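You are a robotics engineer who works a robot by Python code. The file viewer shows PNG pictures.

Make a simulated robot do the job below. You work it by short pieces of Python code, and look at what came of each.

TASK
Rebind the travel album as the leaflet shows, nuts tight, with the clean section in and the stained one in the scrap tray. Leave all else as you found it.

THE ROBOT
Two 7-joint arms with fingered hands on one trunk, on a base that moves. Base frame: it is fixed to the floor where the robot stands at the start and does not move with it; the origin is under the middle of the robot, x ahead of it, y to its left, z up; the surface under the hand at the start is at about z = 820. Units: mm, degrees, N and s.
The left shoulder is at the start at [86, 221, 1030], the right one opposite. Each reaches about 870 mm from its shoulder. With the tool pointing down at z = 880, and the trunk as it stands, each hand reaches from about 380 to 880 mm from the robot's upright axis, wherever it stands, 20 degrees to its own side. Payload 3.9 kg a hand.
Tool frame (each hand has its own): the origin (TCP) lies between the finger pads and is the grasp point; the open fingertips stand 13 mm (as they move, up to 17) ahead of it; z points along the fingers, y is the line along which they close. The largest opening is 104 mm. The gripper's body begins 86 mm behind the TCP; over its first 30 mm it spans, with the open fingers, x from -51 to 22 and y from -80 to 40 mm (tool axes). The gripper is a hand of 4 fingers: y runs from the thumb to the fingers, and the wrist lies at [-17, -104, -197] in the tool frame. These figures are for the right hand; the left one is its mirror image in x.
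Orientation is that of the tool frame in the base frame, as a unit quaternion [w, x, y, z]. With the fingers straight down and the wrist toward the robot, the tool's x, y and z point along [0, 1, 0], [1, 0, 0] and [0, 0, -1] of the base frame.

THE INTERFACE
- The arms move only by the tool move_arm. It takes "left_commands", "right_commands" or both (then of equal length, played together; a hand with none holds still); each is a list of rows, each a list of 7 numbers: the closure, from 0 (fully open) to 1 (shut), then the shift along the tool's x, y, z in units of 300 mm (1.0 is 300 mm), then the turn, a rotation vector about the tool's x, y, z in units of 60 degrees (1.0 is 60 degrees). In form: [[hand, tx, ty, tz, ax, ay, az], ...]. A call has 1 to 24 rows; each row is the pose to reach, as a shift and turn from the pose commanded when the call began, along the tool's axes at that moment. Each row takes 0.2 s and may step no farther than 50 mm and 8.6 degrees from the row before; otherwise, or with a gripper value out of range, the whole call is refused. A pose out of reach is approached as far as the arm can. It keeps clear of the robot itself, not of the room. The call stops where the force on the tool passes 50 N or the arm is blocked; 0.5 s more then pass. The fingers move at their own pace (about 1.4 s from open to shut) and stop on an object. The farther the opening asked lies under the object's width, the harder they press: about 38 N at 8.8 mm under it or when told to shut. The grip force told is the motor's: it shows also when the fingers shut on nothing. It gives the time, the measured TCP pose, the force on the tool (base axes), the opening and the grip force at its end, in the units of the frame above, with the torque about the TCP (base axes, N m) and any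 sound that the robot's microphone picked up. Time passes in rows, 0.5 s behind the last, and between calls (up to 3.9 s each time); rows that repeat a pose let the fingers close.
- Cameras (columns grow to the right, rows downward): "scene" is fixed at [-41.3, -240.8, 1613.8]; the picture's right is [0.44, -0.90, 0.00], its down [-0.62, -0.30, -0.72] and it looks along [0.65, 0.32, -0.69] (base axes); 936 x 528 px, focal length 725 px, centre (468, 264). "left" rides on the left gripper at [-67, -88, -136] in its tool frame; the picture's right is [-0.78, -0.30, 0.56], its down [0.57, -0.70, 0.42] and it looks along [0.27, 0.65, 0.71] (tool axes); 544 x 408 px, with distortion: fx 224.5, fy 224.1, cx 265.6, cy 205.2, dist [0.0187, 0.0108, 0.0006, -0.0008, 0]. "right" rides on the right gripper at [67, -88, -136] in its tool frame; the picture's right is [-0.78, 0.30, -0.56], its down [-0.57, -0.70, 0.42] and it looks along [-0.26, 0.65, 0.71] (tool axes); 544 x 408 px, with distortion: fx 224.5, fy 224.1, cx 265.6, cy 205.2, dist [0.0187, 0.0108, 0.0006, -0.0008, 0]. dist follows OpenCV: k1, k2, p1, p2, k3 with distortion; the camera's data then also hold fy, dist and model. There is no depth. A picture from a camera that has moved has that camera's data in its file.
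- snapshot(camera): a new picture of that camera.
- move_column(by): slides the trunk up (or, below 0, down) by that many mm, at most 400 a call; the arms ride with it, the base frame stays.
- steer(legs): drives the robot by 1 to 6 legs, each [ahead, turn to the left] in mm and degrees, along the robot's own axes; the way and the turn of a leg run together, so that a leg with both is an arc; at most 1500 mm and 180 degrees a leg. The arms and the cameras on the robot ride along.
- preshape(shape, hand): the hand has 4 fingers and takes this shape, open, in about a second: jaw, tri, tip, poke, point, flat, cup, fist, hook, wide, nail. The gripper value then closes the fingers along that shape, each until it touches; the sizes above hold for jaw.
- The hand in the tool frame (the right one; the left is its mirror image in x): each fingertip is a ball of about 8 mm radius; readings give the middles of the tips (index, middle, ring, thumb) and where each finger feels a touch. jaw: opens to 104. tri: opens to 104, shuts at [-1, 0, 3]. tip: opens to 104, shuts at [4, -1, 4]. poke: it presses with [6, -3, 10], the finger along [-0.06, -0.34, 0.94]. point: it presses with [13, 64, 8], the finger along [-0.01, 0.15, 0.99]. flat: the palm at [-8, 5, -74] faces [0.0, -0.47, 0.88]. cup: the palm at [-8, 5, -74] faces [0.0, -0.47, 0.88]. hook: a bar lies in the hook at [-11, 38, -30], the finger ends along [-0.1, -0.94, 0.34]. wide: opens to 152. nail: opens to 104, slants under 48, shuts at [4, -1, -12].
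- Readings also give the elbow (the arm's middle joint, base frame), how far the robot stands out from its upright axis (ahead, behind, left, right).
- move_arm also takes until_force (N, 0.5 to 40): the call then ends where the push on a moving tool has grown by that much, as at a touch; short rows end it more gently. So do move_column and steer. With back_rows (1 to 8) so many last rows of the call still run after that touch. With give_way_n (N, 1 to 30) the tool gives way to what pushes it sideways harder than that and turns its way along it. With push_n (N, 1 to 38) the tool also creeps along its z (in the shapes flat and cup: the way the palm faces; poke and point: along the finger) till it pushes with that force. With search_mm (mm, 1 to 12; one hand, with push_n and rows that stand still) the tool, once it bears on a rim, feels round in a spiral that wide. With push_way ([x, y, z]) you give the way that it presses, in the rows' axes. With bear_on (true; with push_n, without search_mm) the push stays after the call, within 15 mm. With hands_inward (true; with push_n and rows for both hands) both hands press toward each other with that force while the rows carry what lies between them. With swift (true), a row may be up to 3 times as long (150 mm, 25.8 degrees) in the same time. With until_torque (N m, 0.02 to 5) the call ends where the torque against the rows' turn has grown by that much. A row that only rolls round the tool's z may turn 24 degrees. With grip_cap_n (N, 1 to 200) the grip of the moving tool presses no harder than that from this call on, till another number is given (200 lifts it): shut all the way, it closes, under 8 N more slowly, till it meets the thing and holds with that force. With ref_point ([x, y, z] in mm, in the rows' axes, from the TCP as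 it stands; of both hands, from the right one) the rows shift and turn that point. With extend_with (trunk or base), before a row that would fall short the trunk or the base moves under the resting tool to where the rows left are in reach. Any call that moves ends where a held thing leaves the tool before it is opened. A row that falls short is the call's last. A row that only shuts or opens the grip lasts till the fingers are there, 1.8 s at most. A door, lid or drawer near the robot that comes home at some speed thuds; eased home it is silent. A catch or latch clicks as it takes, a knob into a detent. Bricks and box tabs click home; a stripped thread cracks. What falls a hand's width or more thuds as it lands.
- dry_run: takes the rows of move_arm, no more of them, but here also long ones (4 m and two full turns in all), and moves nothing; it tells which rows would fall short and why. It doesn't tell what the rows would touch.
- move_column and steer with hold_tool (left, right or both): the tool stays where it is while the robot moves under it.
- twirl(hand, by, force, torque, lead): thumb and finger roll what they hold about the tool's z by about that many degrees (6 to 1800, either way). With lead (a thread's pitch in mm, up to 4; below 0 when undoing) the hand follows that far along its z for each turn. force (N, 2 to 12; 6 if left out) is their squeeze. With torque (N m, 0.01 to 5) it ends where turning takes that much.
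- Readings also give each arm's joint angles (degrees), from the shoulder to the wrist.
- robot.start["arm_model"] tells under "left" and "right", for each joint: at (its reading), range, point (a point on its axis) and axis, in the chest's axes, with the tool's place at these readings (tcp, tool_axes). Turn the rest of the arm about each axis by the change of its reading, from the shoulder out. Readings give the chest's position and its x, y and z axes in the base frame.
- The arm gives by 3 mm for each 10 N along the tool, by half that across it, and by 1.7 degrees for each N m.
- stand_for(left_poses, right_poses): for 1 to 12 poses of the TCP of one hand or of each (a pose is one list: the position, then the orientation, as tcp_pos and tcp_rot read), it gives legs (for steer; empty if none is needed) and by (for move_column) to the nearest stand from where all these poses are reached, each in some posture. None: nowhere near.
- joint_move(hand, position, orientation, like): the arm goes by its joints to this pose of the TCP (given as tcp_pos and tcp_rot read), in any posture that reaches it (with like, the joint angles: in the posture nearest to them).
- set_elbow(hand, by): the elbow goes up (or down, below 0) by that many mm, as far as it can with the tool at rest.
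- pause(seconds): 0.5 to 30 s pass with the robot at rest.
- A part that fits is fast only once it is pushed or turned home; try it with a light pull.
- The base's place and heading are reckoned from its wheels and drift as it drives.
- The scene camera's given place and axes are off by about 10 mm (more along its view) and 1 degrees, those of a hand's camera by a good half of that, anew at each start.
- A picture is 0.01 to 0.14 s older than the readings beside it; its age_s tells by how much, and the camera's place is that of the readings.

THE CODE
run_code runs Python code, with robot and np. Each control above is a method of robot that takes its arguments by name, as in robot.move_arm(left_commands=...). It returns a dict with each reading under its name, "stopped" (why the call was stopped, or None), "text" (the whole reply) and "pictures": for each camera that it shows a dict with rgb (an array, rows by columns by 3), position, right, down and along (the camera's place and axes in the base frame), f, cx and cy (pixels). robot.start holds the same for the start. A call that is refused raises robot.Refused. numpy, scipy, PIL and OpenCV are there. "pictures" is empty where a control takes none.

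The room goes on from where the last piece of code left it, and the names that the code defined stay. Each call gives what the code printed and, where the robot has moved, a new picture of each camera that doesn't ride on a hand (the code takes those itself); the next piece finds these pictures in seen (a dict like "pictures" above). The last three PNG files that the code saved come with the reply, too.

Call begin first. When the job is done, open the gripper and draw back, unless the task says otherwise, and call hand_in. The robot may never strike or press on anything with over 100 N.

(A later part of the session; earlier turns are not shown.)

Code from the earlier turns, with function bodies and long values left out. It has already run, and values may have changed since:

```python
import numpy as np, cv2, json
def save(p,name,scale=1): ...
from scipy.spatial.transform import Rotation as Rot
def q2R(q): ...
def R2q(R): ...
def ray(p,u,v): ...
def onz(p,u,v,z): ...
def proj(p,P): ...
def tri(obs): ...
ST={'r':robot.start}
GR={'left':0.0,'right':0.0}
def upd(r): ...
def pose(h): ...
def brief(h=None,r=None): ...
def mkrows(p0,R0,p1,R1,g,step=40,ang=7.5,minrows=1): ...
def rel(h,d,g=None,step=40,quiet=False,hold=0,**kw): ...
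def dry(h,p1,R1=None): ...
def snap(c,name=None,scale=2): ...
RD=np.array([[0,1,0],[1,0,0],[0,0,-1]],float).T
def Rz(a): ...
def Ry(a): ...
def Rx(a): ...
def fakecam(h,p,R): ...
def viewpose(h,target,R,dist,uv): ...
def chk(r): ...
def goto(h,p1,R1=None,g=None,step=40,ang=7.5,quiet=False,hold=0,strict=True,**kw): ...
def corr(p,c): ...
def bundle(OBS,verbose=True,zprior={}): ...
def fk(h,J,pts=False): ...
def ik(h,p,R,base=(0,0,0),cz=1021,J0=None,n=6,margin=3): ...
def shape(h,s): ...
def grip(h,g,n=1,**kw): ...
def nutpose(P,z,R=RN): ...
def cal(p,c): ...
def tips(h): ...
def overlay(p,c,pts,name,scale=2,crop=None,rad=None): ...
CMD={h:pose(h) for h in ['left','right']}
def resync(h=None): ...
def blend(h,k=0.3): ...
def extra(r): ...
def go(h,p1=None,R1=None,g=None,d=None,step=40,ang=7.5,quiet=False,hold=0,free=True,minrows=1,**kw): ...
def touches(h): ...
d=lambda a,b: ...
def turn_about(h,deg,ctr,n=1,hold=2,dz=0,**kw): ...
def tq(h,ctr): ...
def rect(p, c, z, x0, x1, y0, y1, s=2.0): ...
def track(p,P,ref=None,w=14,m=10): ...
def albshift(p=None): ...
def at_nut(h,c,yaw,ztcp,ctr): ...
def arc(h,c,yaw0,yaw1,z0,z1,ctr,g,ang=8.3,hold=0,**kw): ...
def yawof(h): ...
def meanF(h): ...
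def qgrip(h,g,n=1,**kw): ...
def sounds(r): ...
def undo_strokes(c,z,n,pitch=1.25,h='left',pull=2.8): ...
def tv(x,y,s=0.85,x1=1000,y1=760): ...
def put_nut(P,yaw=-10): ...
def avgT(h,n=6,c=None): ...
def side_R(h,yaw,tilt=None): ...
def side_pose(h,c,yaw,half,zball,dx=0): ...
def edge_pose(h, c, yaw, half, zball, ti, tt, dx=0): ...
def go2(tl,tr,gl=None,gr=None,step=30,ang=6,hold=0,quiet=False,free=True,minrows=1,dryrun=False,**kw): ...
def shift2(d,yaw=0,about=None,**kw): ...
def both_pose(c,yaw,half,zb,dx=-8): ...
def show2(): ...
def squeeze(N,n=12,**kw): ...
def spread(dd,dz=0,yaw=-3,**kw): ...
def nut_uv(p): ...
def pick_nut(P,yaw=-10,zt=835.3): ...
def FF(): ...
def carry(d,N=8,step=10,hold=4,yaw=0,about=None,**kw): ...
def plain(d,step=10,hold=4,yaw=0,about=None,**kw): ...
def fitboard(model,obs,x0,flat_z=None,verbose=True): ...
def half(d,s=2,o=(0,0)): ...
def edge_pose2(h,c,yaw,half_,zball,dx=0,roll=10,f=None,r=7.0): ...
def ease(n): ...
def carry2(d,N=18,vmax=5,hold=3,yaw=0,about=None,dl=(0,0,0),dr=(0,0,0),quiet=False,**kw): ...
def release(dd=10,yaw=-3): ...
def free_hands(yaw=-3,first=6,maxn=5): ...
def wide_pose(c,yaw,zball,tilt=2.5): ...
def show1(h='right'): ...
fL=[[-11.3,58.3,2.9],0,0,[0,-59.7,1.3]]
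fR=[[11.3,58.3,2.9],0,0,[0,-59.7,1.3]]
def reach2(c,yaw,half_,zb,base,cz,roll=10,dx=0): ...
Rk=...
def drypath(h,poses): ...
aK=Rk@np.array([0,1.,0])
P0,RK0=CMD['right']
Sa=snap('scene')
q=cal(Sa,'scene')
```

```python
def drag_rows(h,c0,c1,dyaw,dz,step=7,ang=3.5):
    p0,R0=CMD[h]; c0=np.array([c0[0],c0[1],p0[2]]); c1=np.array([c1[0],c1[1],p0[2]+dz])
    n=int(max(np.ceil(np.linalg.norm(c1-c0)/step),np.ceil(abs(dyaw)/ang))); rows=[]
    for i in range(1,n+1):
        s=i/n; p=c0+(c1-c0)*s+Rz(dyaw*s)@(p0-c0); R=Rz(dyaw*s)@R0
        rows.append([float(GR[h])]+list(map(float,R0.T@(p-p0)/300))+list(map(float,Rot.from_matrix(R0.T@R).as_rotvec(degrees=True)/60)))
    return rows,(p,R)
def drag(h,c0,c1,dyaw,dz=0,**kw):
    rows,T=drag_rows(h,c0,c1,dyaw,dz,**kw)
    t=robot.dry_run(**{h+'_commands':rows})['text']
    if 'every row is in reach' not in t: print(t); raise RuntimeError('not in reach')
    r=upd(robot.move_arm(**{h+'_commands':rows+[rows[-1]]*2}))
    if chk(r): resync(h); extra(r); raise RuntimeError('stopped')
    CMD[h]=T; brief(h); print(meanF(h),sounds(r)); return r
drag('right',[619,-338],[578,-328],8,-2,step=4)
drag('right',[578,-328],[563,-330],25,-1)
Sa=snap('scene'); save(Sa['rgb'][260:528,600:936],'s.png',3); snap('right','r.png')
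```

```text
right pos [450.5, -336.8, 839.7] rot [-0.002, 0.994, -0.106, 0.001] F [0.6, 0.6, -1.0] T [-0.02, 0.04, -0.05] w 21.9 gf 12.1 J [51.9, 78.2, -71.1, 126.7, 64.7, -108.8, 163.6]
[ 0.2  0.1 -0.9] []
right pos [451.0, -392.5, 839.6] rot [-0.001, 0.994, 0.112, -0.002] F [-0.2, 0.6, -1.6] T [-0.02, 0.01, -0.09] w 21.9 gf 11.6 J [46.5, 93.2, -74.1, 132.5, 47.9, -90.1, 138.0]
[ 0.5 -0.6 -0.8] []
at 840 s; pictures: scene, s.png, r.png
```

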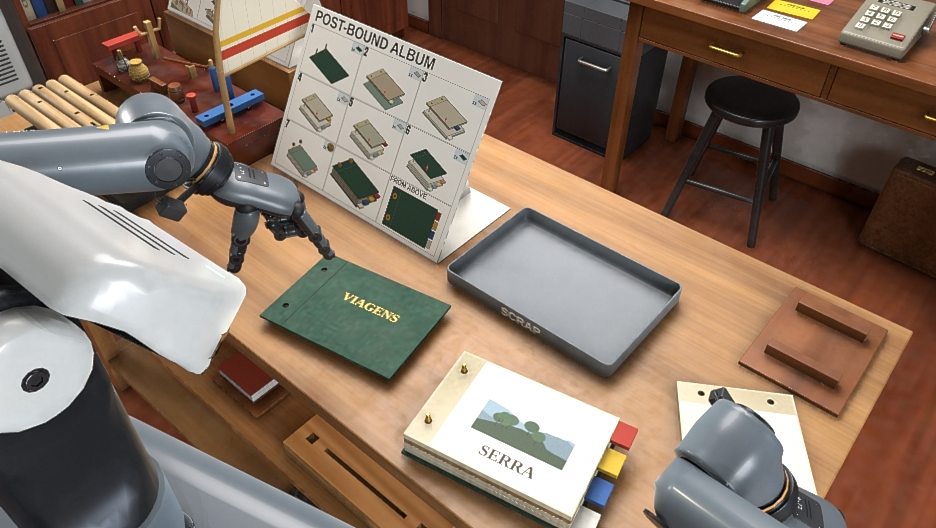

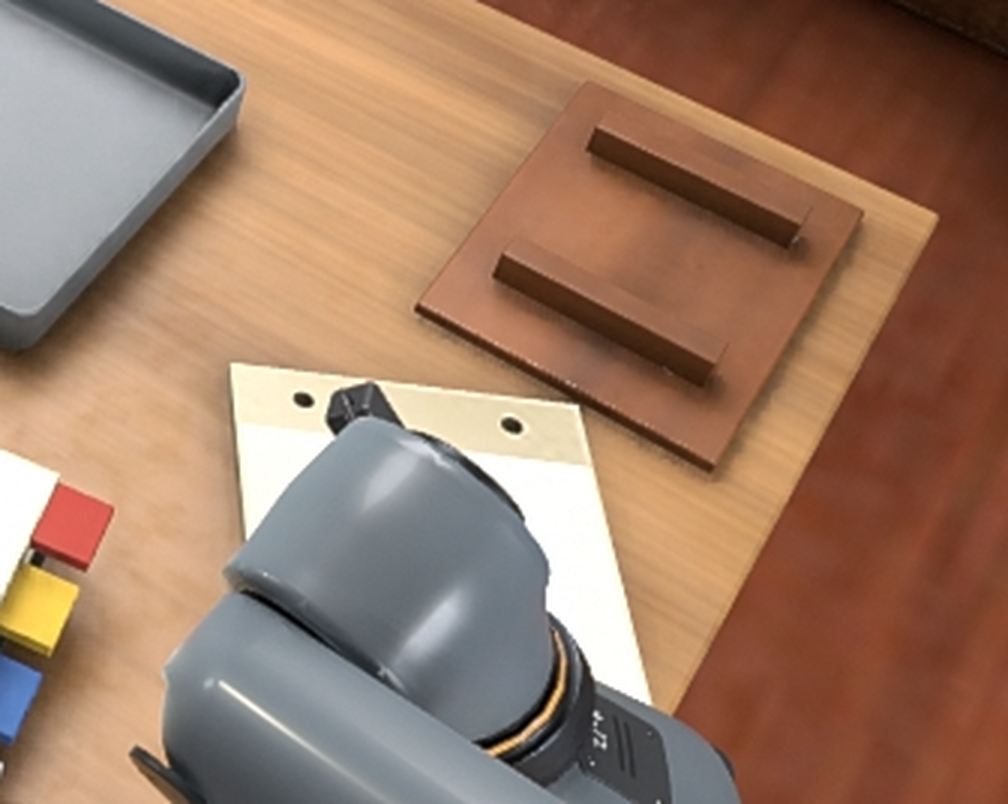

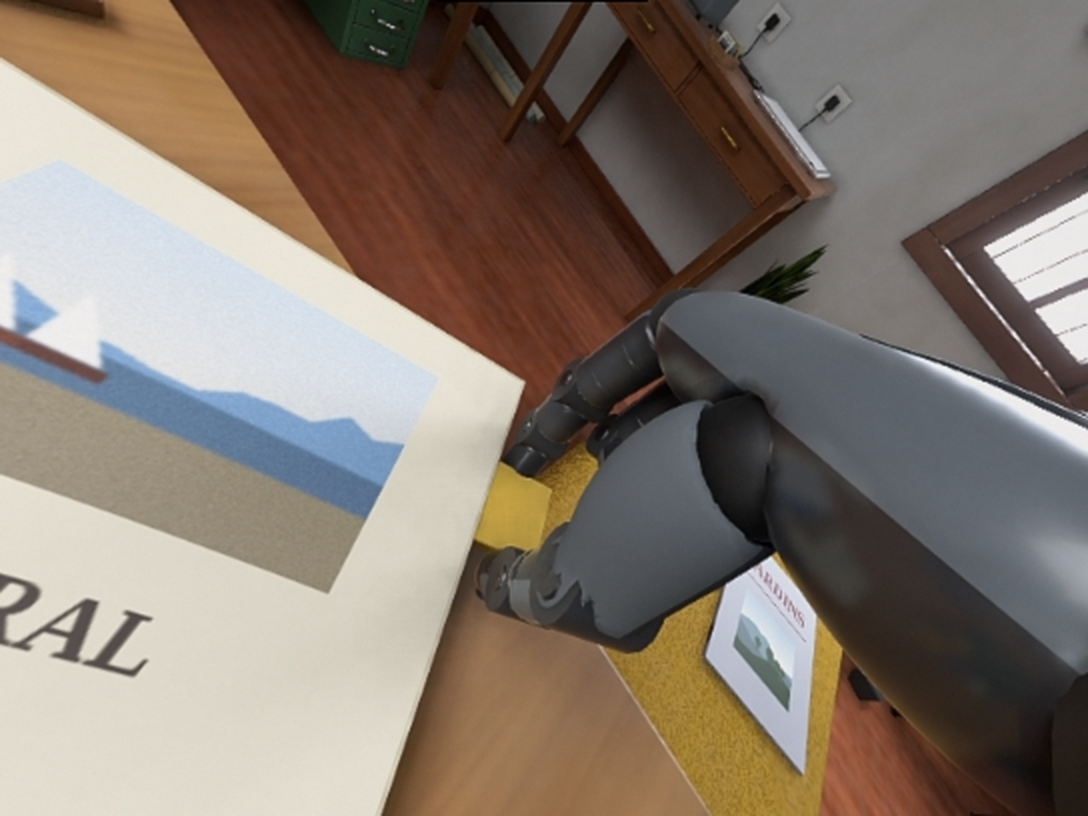

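```python
drag('right',[563,-330],[565,-335],33,0)
drag('right',[565,-335],[583,-337],33,0)
Sa=snap('scene'); save(Sa['rgb'][300:528,560:936],'s.png',3); Ra=snap('right','r.png')
```

```text
right pos [505.0, -448.0, 839.1] rot [-0.001, 0.921, 0.389, 0.0] F [-0.2, -0.3, -1.2] T [-0.07, -0.05, -0.01] w 21.9 gf 12.2 J [42.9, 101.2, -74.8, 122.9, 38.2, -57.3, 105.3]
[ 0.7 -0.4 -1.1] []
right pos [595.2, -464.4, 837.2] rot [-0.002, 0.772, 0.635, 0.002] F [0.0, -0.2, -0.9] T [0.03, 0.0, -0.05] w 23.4 gf 12.0 J [50.0, 92.5, -77.1, 101.9, 55.6, -32.2, 58.3]
[ 0.4 -0.3 -1.1] []
at 845 s; pictures: scene, s.png, r.png
```

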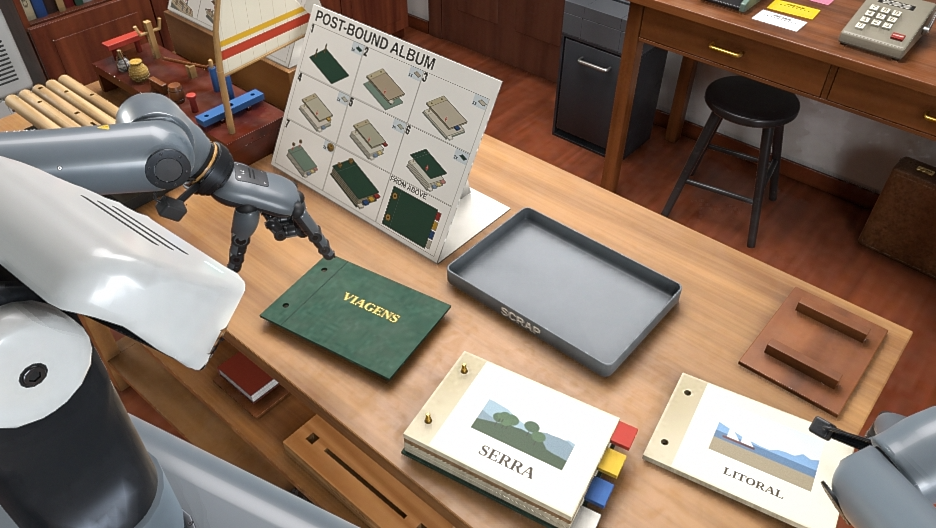

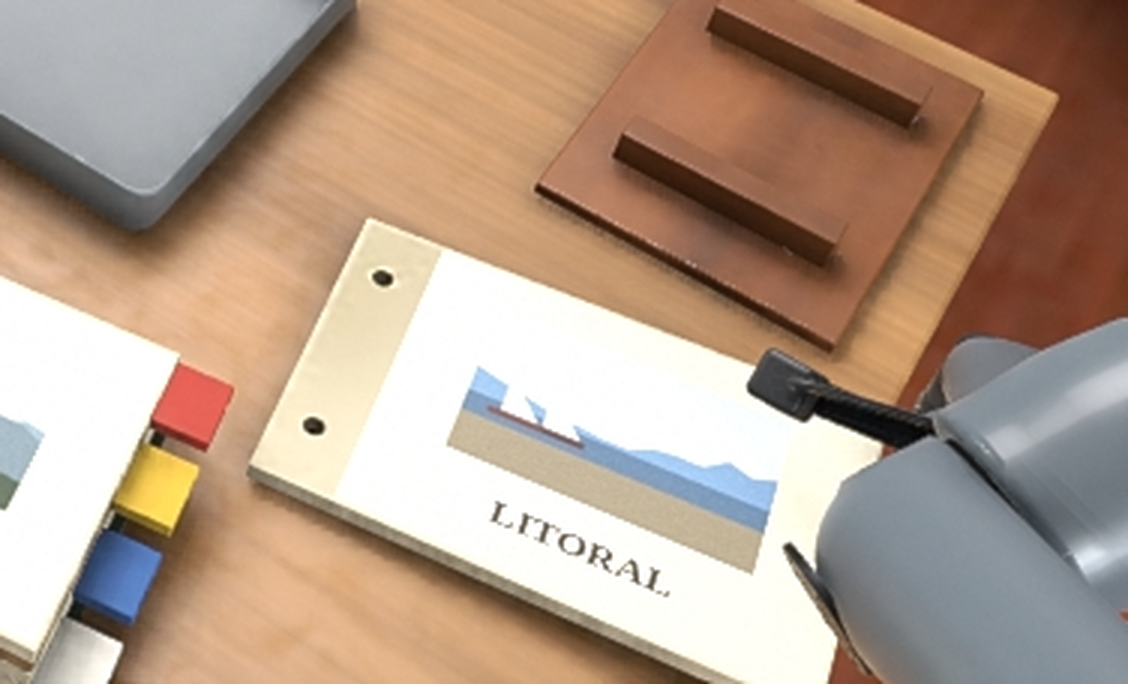

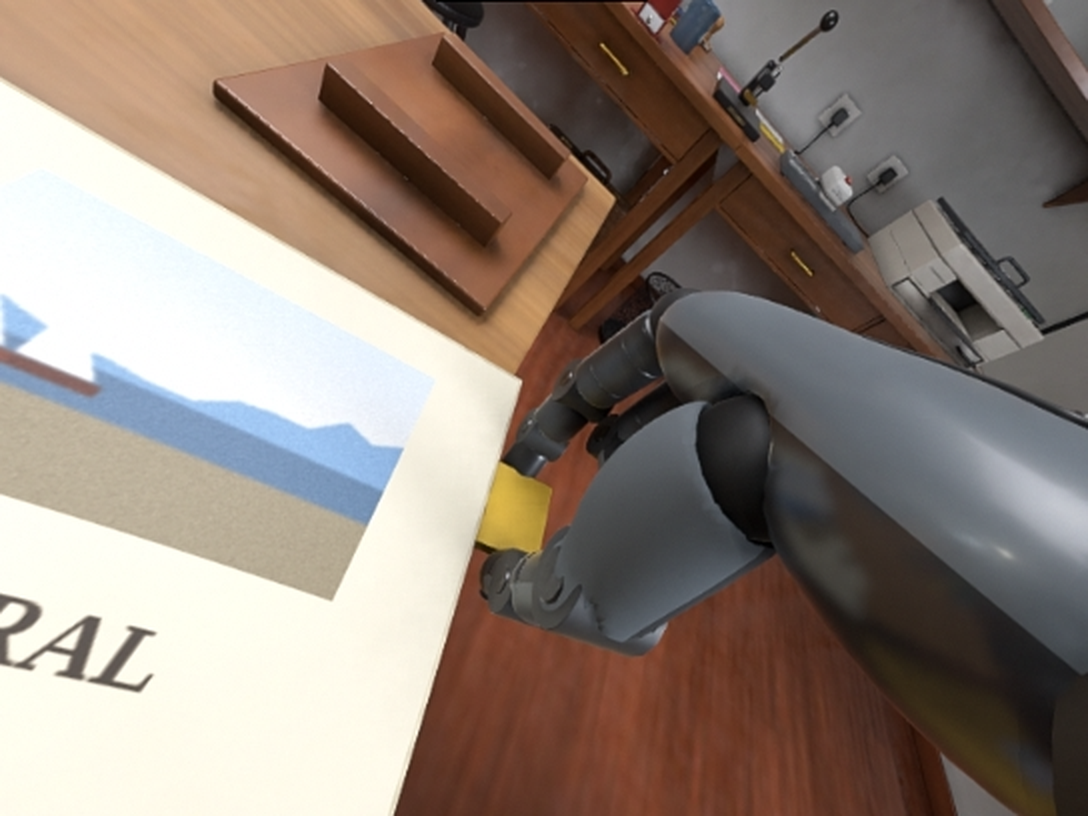

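```python
go('right',d=[0,0,-7],step=2,free=False,hold=4,quiet=True); print(ST['r']['right_tcp_pos'],meanF('right'))
for i in range(4):
    if meanF('right')[2]>-0.35: break
    go('right',d=[0,0,-1.2],step=2,free=False,hold=5,quiet=True); print(ST['r']['right_tcp_pos'],meanF('right'))
r=qgrip('right',0.45,3); show1(); resync('right')
go('right',d=[0,-6,25],step=5,quiet=True); show1()
go('right',[520,-400,930],Rz(-10)@RD,quiet=True,g=0.0)
Ra=snap('right','r.png'); Sa=snap('scene'); save(Sa['rgb'][300:528,560:936],'s.png',3)
```

```text
[594.5, -465.4, 831.8] [ 0.1 -0.4 -1. ]
[594.2, -465.2, 831.7] [-0.   0.  -0.8]
[594.6, -465.3, 828.5] [ 0.1  0.1 -1. ]
[594.9, -465.4, 828.0] [ 0.3 -0.  -1. ]
[594.6, -465.1, 828.3] [ 0.1 -0.2  0.5]
[[ 631.6 -461.6  822.8]
 [ 590.1 -474.8  873.6]
 [ 581.7 -492.2  881.9]
 [ 556.8 -457.1  825.1]] F [0.3 0.  0.4] T [0.01, -0.01, 0.0] w 58.2 0.0
touch []
[[ 631.  -467.9  846.6]
 [ 589.5 -481.1  897.4]
 [ 581.1 -498.5  905.7]
 [ 556.2 -463.4  848.9]] F [ 0.2 -0.1  0.1] T [0.01, -0.02, -0.01] w 58.2 0.0
touch []
at 858 s; pictures: scene, r.png, s.png
```

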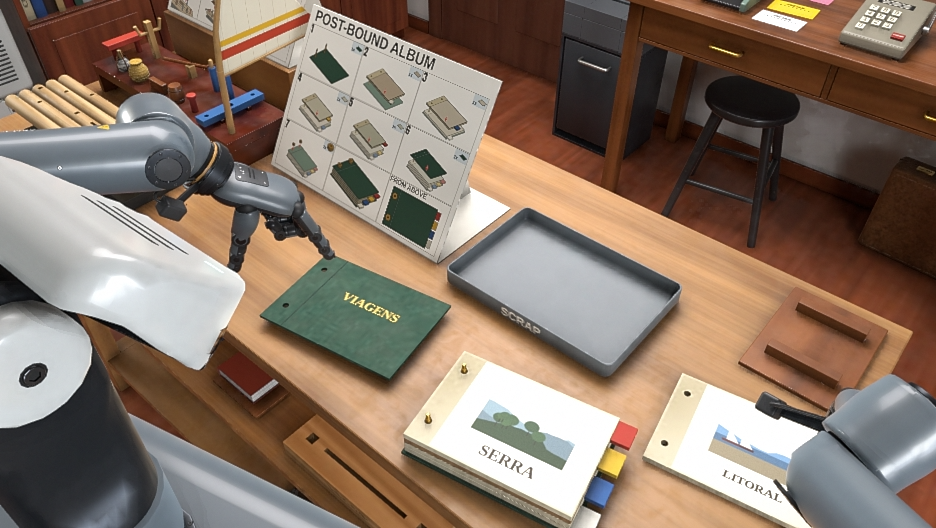

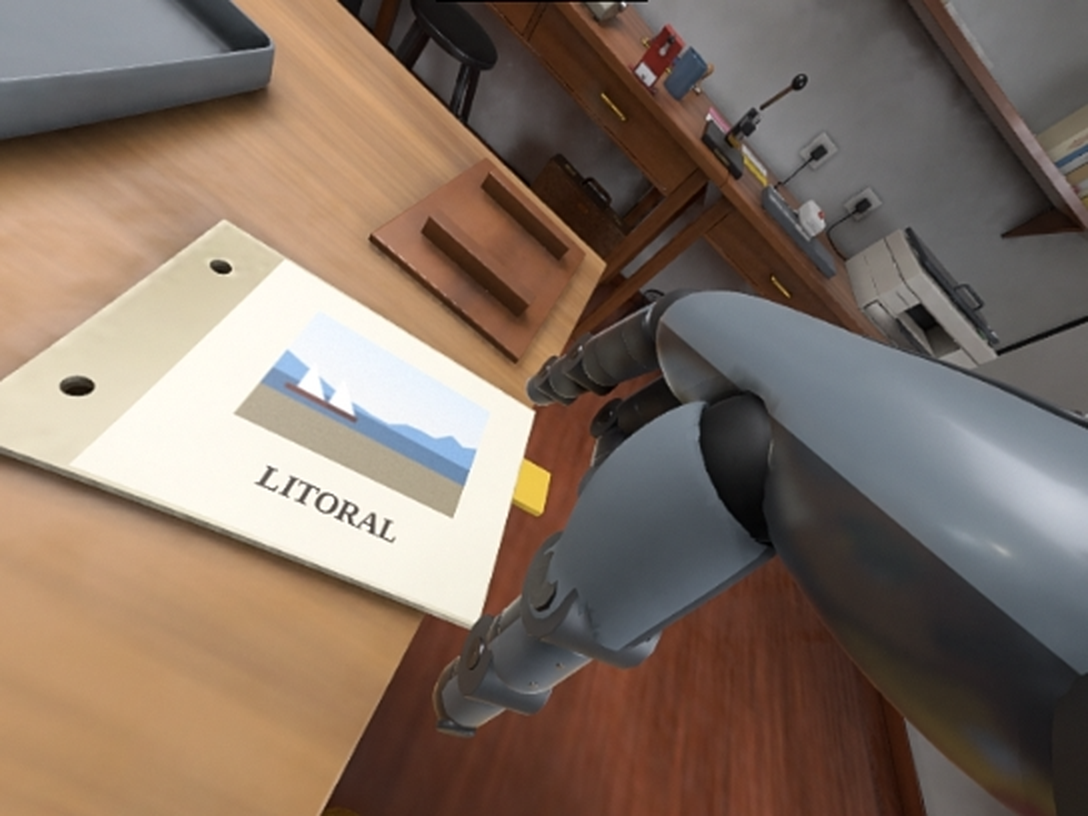

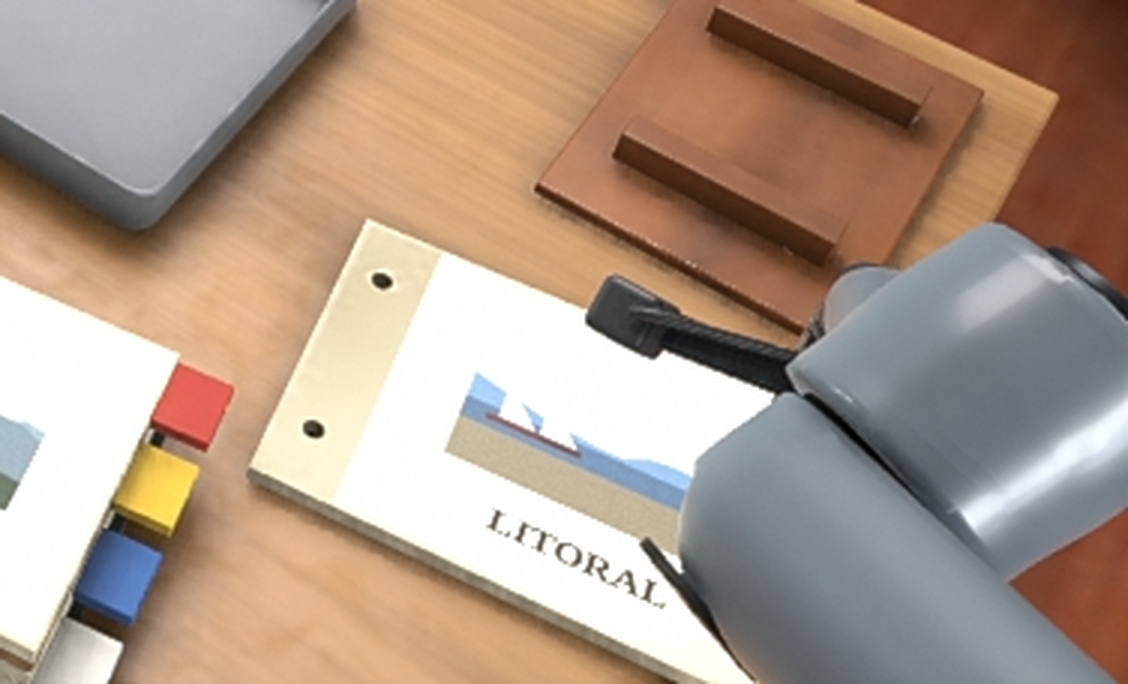

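```python
SECT=dict(A=(75,111,0),B=(-75,111,0),C=(75,-111,0),D=(-75,-111,0),H1=(45,95,0),H2=(-45,95,0))
q=cal(Ra,'right'); pts={n:onz(q,u/2,v/2,829.6) for n,(u,v) in dict(A=(223,220),C=(535,409),D=(476,623),H1=(221,266),H2=(78,385)).items()}
print(pts); print(np.linalg.norm(pts['A']-pts['C']),np.linalg.norm(pts['D']-pts['C']),np.linalg.norm(pts['H1']-pts['H2']))
Rk,tk=fitboard(SECT,[(Ra,'right',half(dict(A=(223,220),C=(535,409),D=(476,623),H1=(221,266),H2=(78,385)))),(Sa,'scene',half(dict(A=(368,219),B=(248,468),H1=(381,280),H2=(314,429)),3,(560,300)))],[583,-337,829.6,-5],flat_z=829.6)
go('right',d=[0,0,20],quiet=True)
r=upd(robot.move_column(by=90)); resync(); print(r['chest position'])
qgrip('right',0.85); qgrip('right',0.66,2,grip_cap_n=1); qgrip('left',0.0,1,grip_cap_n=1); print(ST['r']['right_fingertips'],ST['r']['left_fingertips'])
RED=np.array([462.6,-66.0]); 
def poses2(c,yaw,half_,zl,zr,dxl=0,dxr=0,roll=4):
    return edge_pose2('left',c,yaw,half_,zl,dx=dxl,roll=roll),edge_pose2('right',c,yaw,half_,zr,dx=dxr,roll=roll)
P=poses2(RED,-2.8,111+8,900,900,-5,-35)
go('right',P[1][0]+[0,0,40],P[1][1],quiet=True); go('left',P[0][0]+[0,0,40],P[0][1],quiet=True)
go2(*P)
La=snap('left','l.png'); Ra=snap('right','r.png')
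```

```text
{'A': array([ 665.8, -232.9,  829.6]), 'C': array([ 650.6, -452.6,  829.6]), 'D': array([ 500.1, -440.2,  829.6]), 'H1': array([ 635.5, -247. ,  829.6]), 'H2': array([ 545.9, -239.9,  829.6])}
220.28120303812872 150.98311749850248 89.95202852557219
pose [ 583.17 -337.75  829.34   -4.25   -0.01   -0.02] res [-0.1 -0.1  0.6  0.9  2.1  0.6 -0.9  0.1 -0.7  0.6  0.  -0.5  1.  -1.6
  0.  -0.8 -0.4 -0.8 -0.8 -0.1 -0.2]
[0.1, -0.5, 1231.8]
[[8.5, 24.3, 4.3], [-11.7, -4.3, -45.9], [-29.5, -7.5, -54.4], [-0.1, -26.1, 2.6]] [[-12.6, 58.3, 3.2], [10.6, -2.3, -45.3], [29.5, -6.3, -53.8], [-0.2, -60.6, 0.7]]
left pos [464.8, 67.1, 901.0] rot [0.032, 0.687, 0.726, -0.018] F [0.5, -0.3, -0.7] T [0.03, 0.01, 0.0] w 99.6 gf 0.1 J [29.7, 49.2, -64.2, 130.5, 9.5, -83.5, 84.7]
right pos [420.3, -193.9, 903.3] rot [-0.013, 0.778, 0.627, 0.035] F [-0.6, 0.1, 0.8] T [0.02, -0.01, 0.03] w 36.2 gf 0.0 J [-15.0, 27.6, -27.7, 139.2, -7.9, -82.7, 47.9]
at 870 s; pictures: scene, l.png, r.png
```

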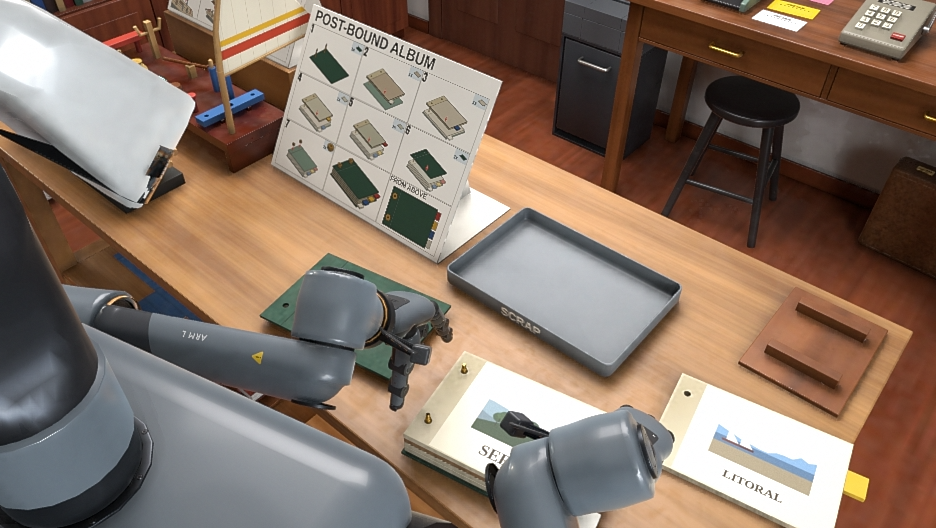

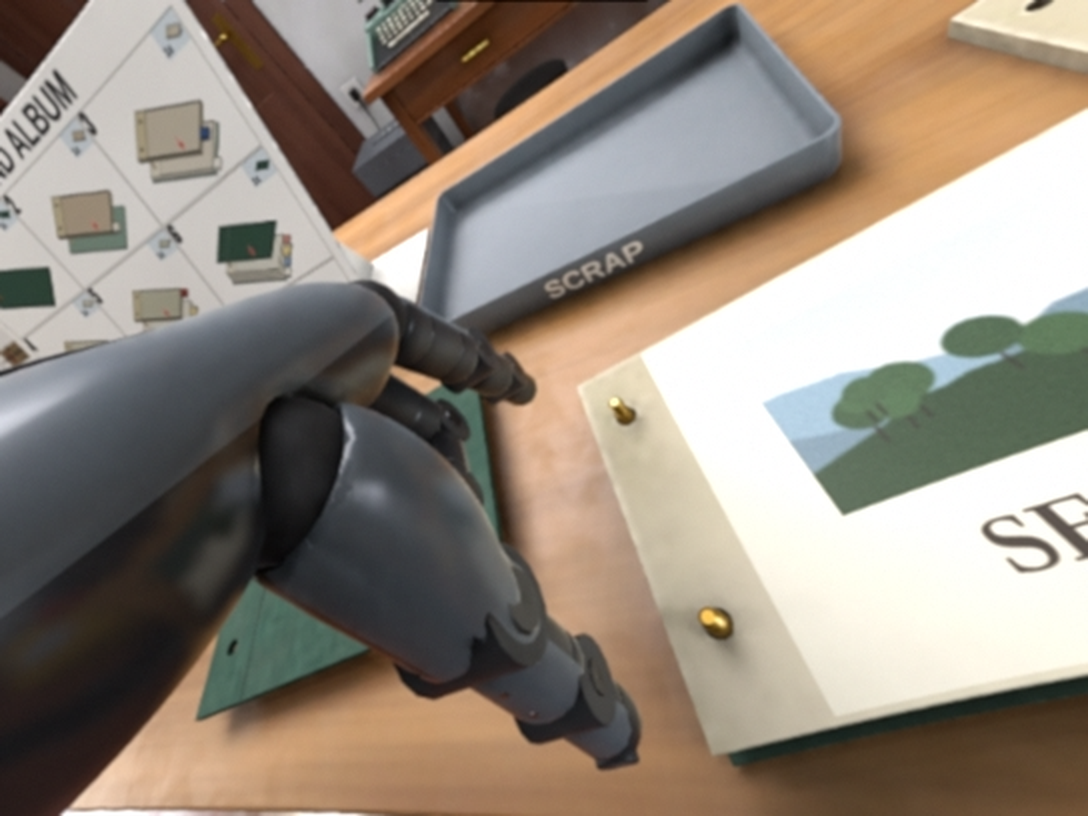

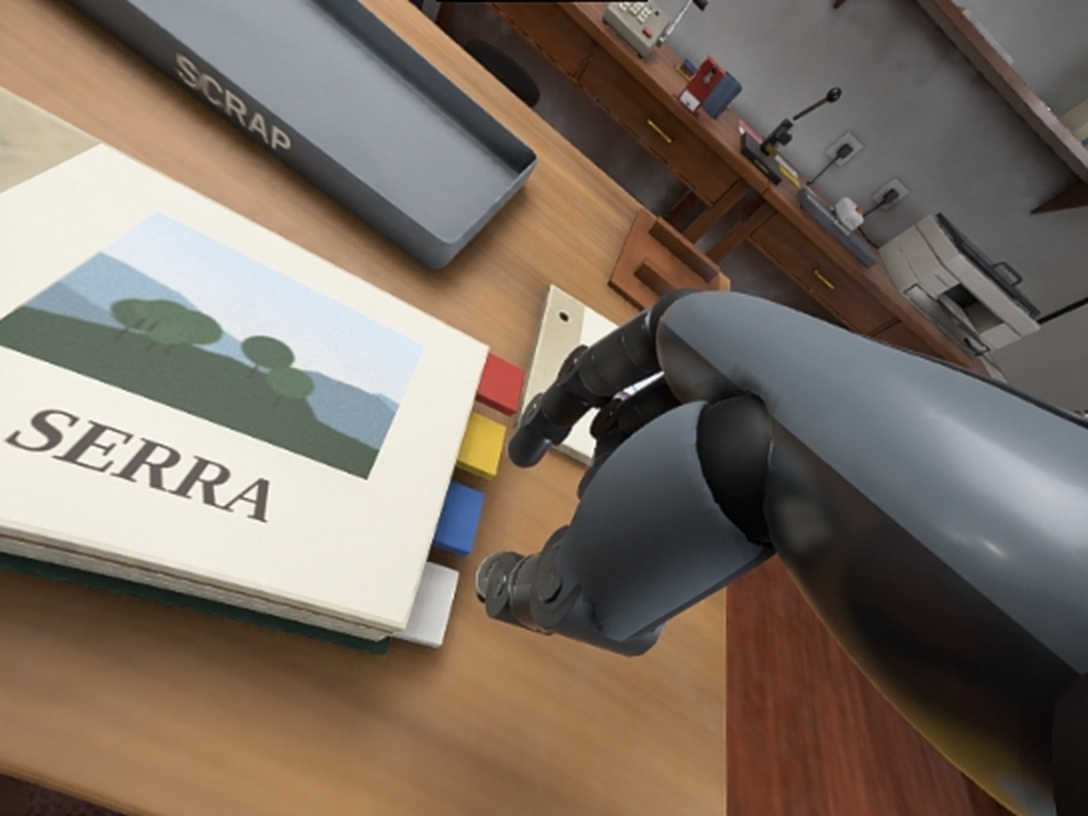

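```python
SECT=dict(A=(75,110,0),B=(-75,110,0),C=(75,-110,0),D=(-75,-110,0),H1=(45,95,0),H2=(-45,95,0))
Rs,ts=fitboard(SECT,[(Ra,'right',half(dict(C=(491,347),D=(404,630)))),(La,'left',half(dict(A=(578,387),B=(713,754))))],[462,-64,861,-3],flat_z=861.2)
def dry2(path,n=5):
    rows={}
    for k,h in enumerate(['left','right']):
        p0,R0=CMD[h]; a=(p0,R0); rows[h]=[]
        for P in path:
            p,R=P[k]
            for i in range(1,n+1):
                pp=a[0]+(p-a[0])*i/n; RR=a[1]@Rot.from_rotvec(Rot.from_matrix(a[1].T@R).as_rotvec()*i/n).as_matrix()
                rows[h].append([0.0]+list(map(float,R0.T@(pp-p0)/300))+list(map(float,Rot.from_matrix(R0.T@RR).as_rotvec(degrees=True)/60)))
            a=(p,R)
    t=robot.dry_run(left_commands=rows['left'],right_commands=rows['right'])['text']; print('\n'.join(l for l in t.split('\n') if 'fingertips' not in l))
path=[poses2(RED,-2.8,110,892,892,-5,-35),poses2([440,-230],-2.8,110,892,892,-5,-35),poses2([405,-342],-2.8,110,880,880,-5,-35),poses2([405,-342],-2.8,110,830,830,-5,-35)]
dry2(path)
for P in path: print([ik(h,*P[k],cz=1232,n=1,J0=ST['r'][h+'_joint angles']) for k,h in enumerate(['left','right'])])
```

```text
pose [462.24 -65.58 861.45  -3.53  -0.01   0.  ] res [-1.6  0.7 -2.1 -1.4  1.4 -0.8  1.5 -0.3  0.7 -0.1  0. ]
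every row is in reach
[(np.float64(0.0), array([ 24.,  43., -60., 128.,   5., -85.,  79.])), (np.float64(0.0), array([-18.,  13., -26., 136., -15., -81.,  36.]))]
[(np.float64(0.0), array([ 61.,  24., -88., 114.,  21., -91., 111.])), (np.float64(0.0), array([-28.,  24.,   4., 139.,  16., -73.,  23.]))]
[(np.float64(0.0), array([ 77.,   3., -97.,  97.,  36., -88., 124.])), (np.float64(0.0), array([-29.,  20.,  25., 132.,  35., -71.,   3.]))]
[(np.float64(0.0), array([ 57.,  -0., -92.,  88.,  17., -89., 113.])), (np.float64(0.0), array([-31.,  20.,  20., 126.,  33., -62.,   1.]))]
at 870 s; pictures: scene
```

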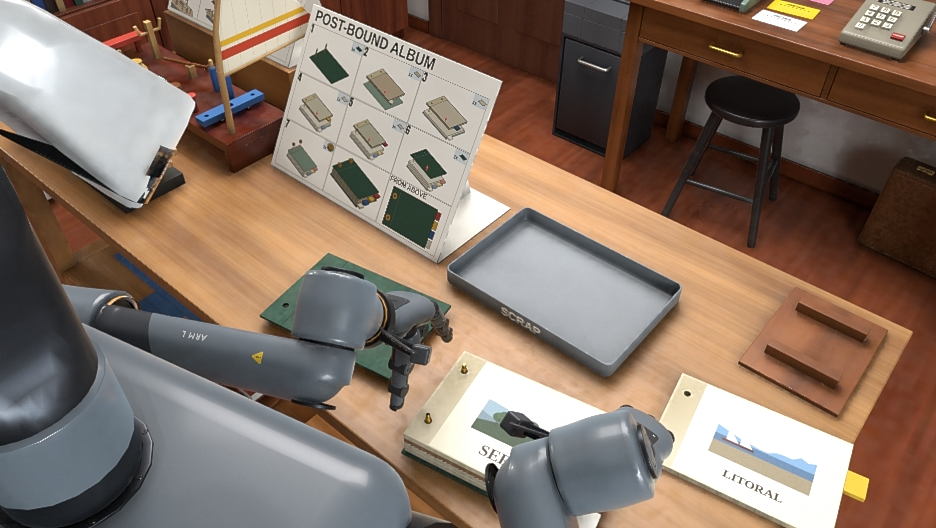

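```python
RED=np.array([462.3,-65.8])
go2(*poses2(RED,-3.2,114,875,875,-5,-35),quiet=True,step=10)
go2(*poses2(RED,-3.2,113,859.7,859.7,-5,-35),quiet=True,step=4,hold=3); show2()
r=squeeze(5,n=12,grip_cap_n=1); show2()
r=squeeze(16,n=10); show2(); brief()
```

```text
left idx [522.9  52.2 860.7] thumb [403.5  59.1 860.5] F [-0.2  0.2  0.3] touch []
right idx [ 445.5 -185.3  860.8] thumb [ 394.4 -182.4  861.1] F [ 0.1  0.1 -0.2] touch []
  > left_mean force: [0.73, 4.68, 0.54]
  > left_touch: [[-17.8, 53.7, 3.7], -, -, [-7.3, -64.4, -0.1]]
  > right_mean force: [-0.83, -4.09, 0.13]
  > right_touch: [[15.9, 23.5, 3.9], -, -, [6.9, -28.7, 2.3]]
left idx [520.5  49.7 859.4] thumb [402.7  56.  862.2] F [0.7 4.7 0.5] touch [array([519.3,  44. , 859.8]), None, None, array([400.7,  48.8, 861.6])]
right idx [ 446.7 -181.7  861.3] thumb [ 394.6 -181.1  860.3] F [-0.8 -4.1  0.1] touch [array([ 447. , -175.4,  861.5]), None, None, array([ 394.1, -172.4,  861.7])]
  > left_mean force: [3.2, 14.22, 0.79]
  > left_touch: [[-15.7, 49.0, 5.0], -, -, [-4.8, -64.7, -0.1]]
  > right_mean force: [-2.29, -13.65, 0.55]
  > right_touch: [[13.7, 24.3, 3.6], -, -, [3.6, -28.3, 3.2]]
left idx [515.3  49.  858.8] thumb [401.8  55.2 862.7] F [ 3.2 14.2  0.8] touch [array([515.7,  44.5, 858.9]), None, None, array([401.5,  49. , 861.8])]
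right idx [ 446.2 -179.2  859.1] thumb [ 395.  -180.3  859.6] F [ -2.3 -13.7   0.6] touch [array([ 446.8, -175.3,  859.5]), None, None, array([ 393.4, -172.6,  858.6])]
left pos [465.8, 57.6, 862.3] rot [0.027, 0.686, 0.727, -0.016] F [2.8, 17.2, 0.0] T [0.03, -0.04, 0.0] w 93.6 gf 0.1 J [29.0, 46.0, -68.2, 124.4, 5.2, -80.5, 86.4]
right pos [419.9, -183.0, 862.0] rot [-0.012, 0.786, 0.617, 0.027] F [-2.9, -15.9, 0.1] T [-0.02, -0.01, -0.12] w 37.4 gf 1.0 J [-16.3, 25.9, -31.2, 132.9, -13.4, -77.6, 51.0]
at 878 s; pictures: scene
```

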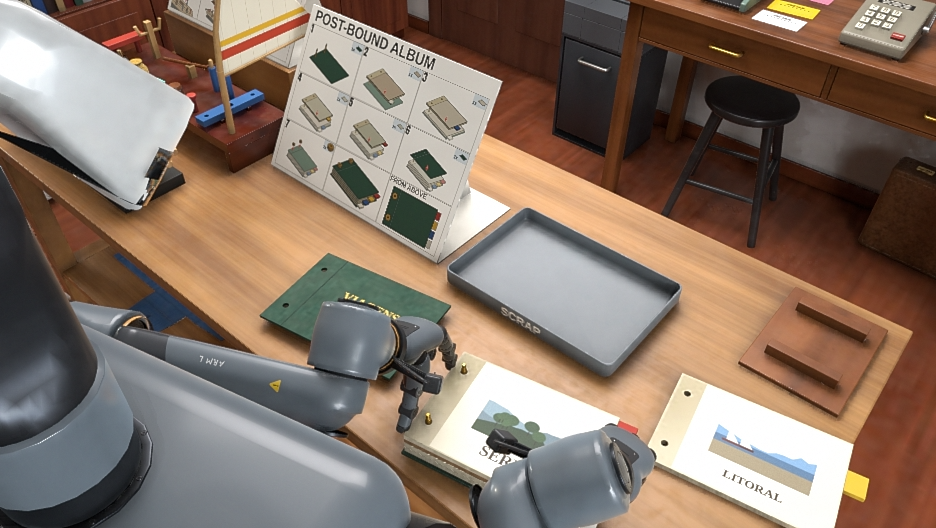

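```python
for dz in [3,3,4]:
    carry2([0,0,dz],N=16,vmax=1.5,hold=6)
show2()
La=snap('left','l.png'); Ra=snap('right','r.png')
```

```text
L [464.5, 54.6, 866.3] R [420.3, -182.5, 864.9] FL [ 3.3 14.4  2. ] FR [ -3.4 -14.4  -1. ] sum [-0.1 -0.   1. ] w 93.6 36.6 []
L [464.3, 55.0, 866.4] R [420.2, -181.5, 868.3] FL [ 3.9 15.  -0.5] FR [ -5.2 -16.2  -1.2] sum [-1.3 -1.2 -1.7] w 96.4 35.9 []
L [465.8, 56.2, 871.5] R [420.8, -181.2, 872.3] FL [ 3.7 15.1 -0.3] FR [ -5.1 -15.8  -1.3] sum [-1.4 -0.7 -1.6] w 98.7 35.9 []
left idx [516.8  49.  867.6] thumb [406.1  51.3 869.7] F [ 3.7 15.1 -0.3] touch [array([516.6,  43.7, 868.8]), None, None, array([406. ,  50.1, 862.1])]
right idx [ 443.8 -177.4  870.1] thumb [ 395.1 -175.8  869. ] F [ -5.1 -15.8  -1.3] touch [array([ 446.2, -173.7,  867.8]), None, None, array([ 395.7, -168.7,  866.1])]
at 888 s; pictures: scene, l.png, r.png
```

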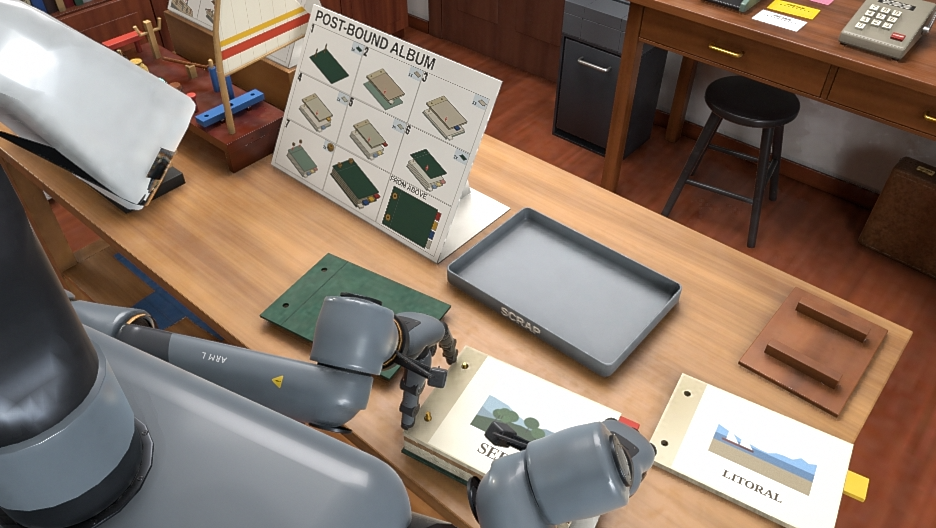

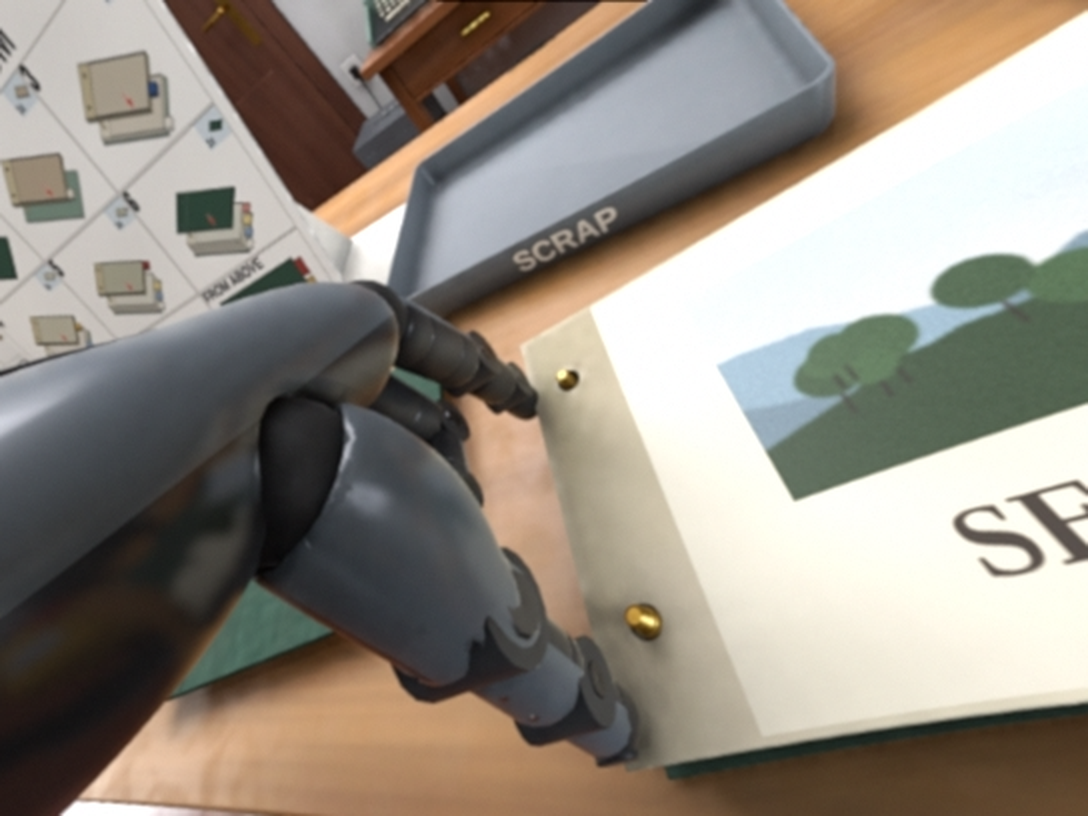

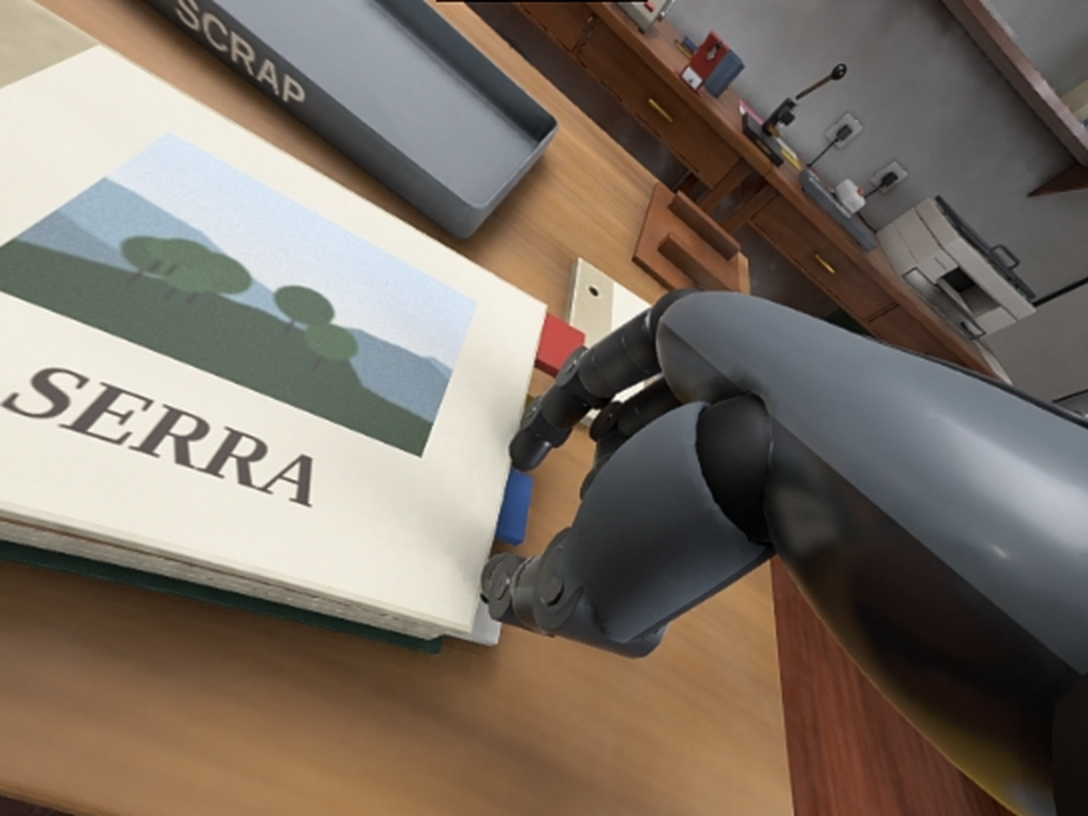

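```python
def release(dd=10,yaw=-3,n=10):
    u=Rz(yaw)@np.array([0,1.,0])
    r=upd(robot.move_arm(**{h+'_commands':[[float(GR[h])]+list(map(float,CMD[h][1].T@(u*s*dd*k/n)/300))+[0,0,0] for k in list(range(1,n+1))+[n,n]] for h,s in(('left',1),('right',-1))}))
    resync(); print('rel',FF(),sounds(r),r['stopped']); return r
try: carry2([0,0,-7],N=10,vmax=1.5,hold=4)
except RuntimeError as e: print(e)
show2()
free_hands(first=8,maxn=7); show2()
spread(0,15,step=5,quiet=True)
qgrip('left',0.7); qgrip('left',0.47,2); qgrip('right',0.85); qgrip('right',0.66,2); print(ST['r']['left_fingertips'],ST['r']['right_fingertips'])
La=snap('left','l.png'); Ra=snap('right','r.png')
```

```text
L [466.1, 56.5, 868.7] R [420.7, -182.8, 865.3] FL [5.3 9.9 7.1] FR [-2.5 -9.8  0.4] sum [2.9 0.  7.5] w 96.7 35.9 []
left idx [516.1  48.6 864.4] thumb [405.3  51.8 867.8] F [5.3 9.9 7.1] touch [array([515.9,  44.1, 865.5]), None, None, array([406.7,  51.7, 861.5])]
right idx [ 443.7 -178.9  863.1] thumb [ 395.  -177.4  862. ] F [-2.5 -9.8  0.4] touch [array([ 444.4, -173.9,  861.8]), None, None, array([ 395.8, -170.3,  860.9])]
rel (array([-0.8,  0.5,  2.2]), array([-1. ,  0.5,  0. ])) [] stopped in row 11 (right hand): the held thing left the tool; the commanded pose is now the measured one
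rel (array([-0.2,  0.2,  0.1]), array([ 0. , -0.2,  0.2])) [] None
rel (array([-0.1,  0.5, -0. ]), array([ 0.3,  0.3, -0.2])) [] None
left idx [518.1  55.7 863.7] thumb [402.5  61.  866.4] F [-0.1  0.5 -0. ] touch []
right idx [ 445.  -188.4  862.1] thumb [ 392.9 -185.4  862. ] F [ 0.3  0.3 -0.2] touch []
[[-9.8, 34.4, 3.2], [10.3, -3.0, -45.1], [29.5, -6.3, -53.8], [-0.1, -35.7, 3.0]] [[9.1, 23.7, 3.9], [-10.7, -4.2, -45.5], [-29.1, -6.8, -53.5], [0.2, -27.1, 2.9]]
at 905 s; pictures: scene, l.png, r.png
```

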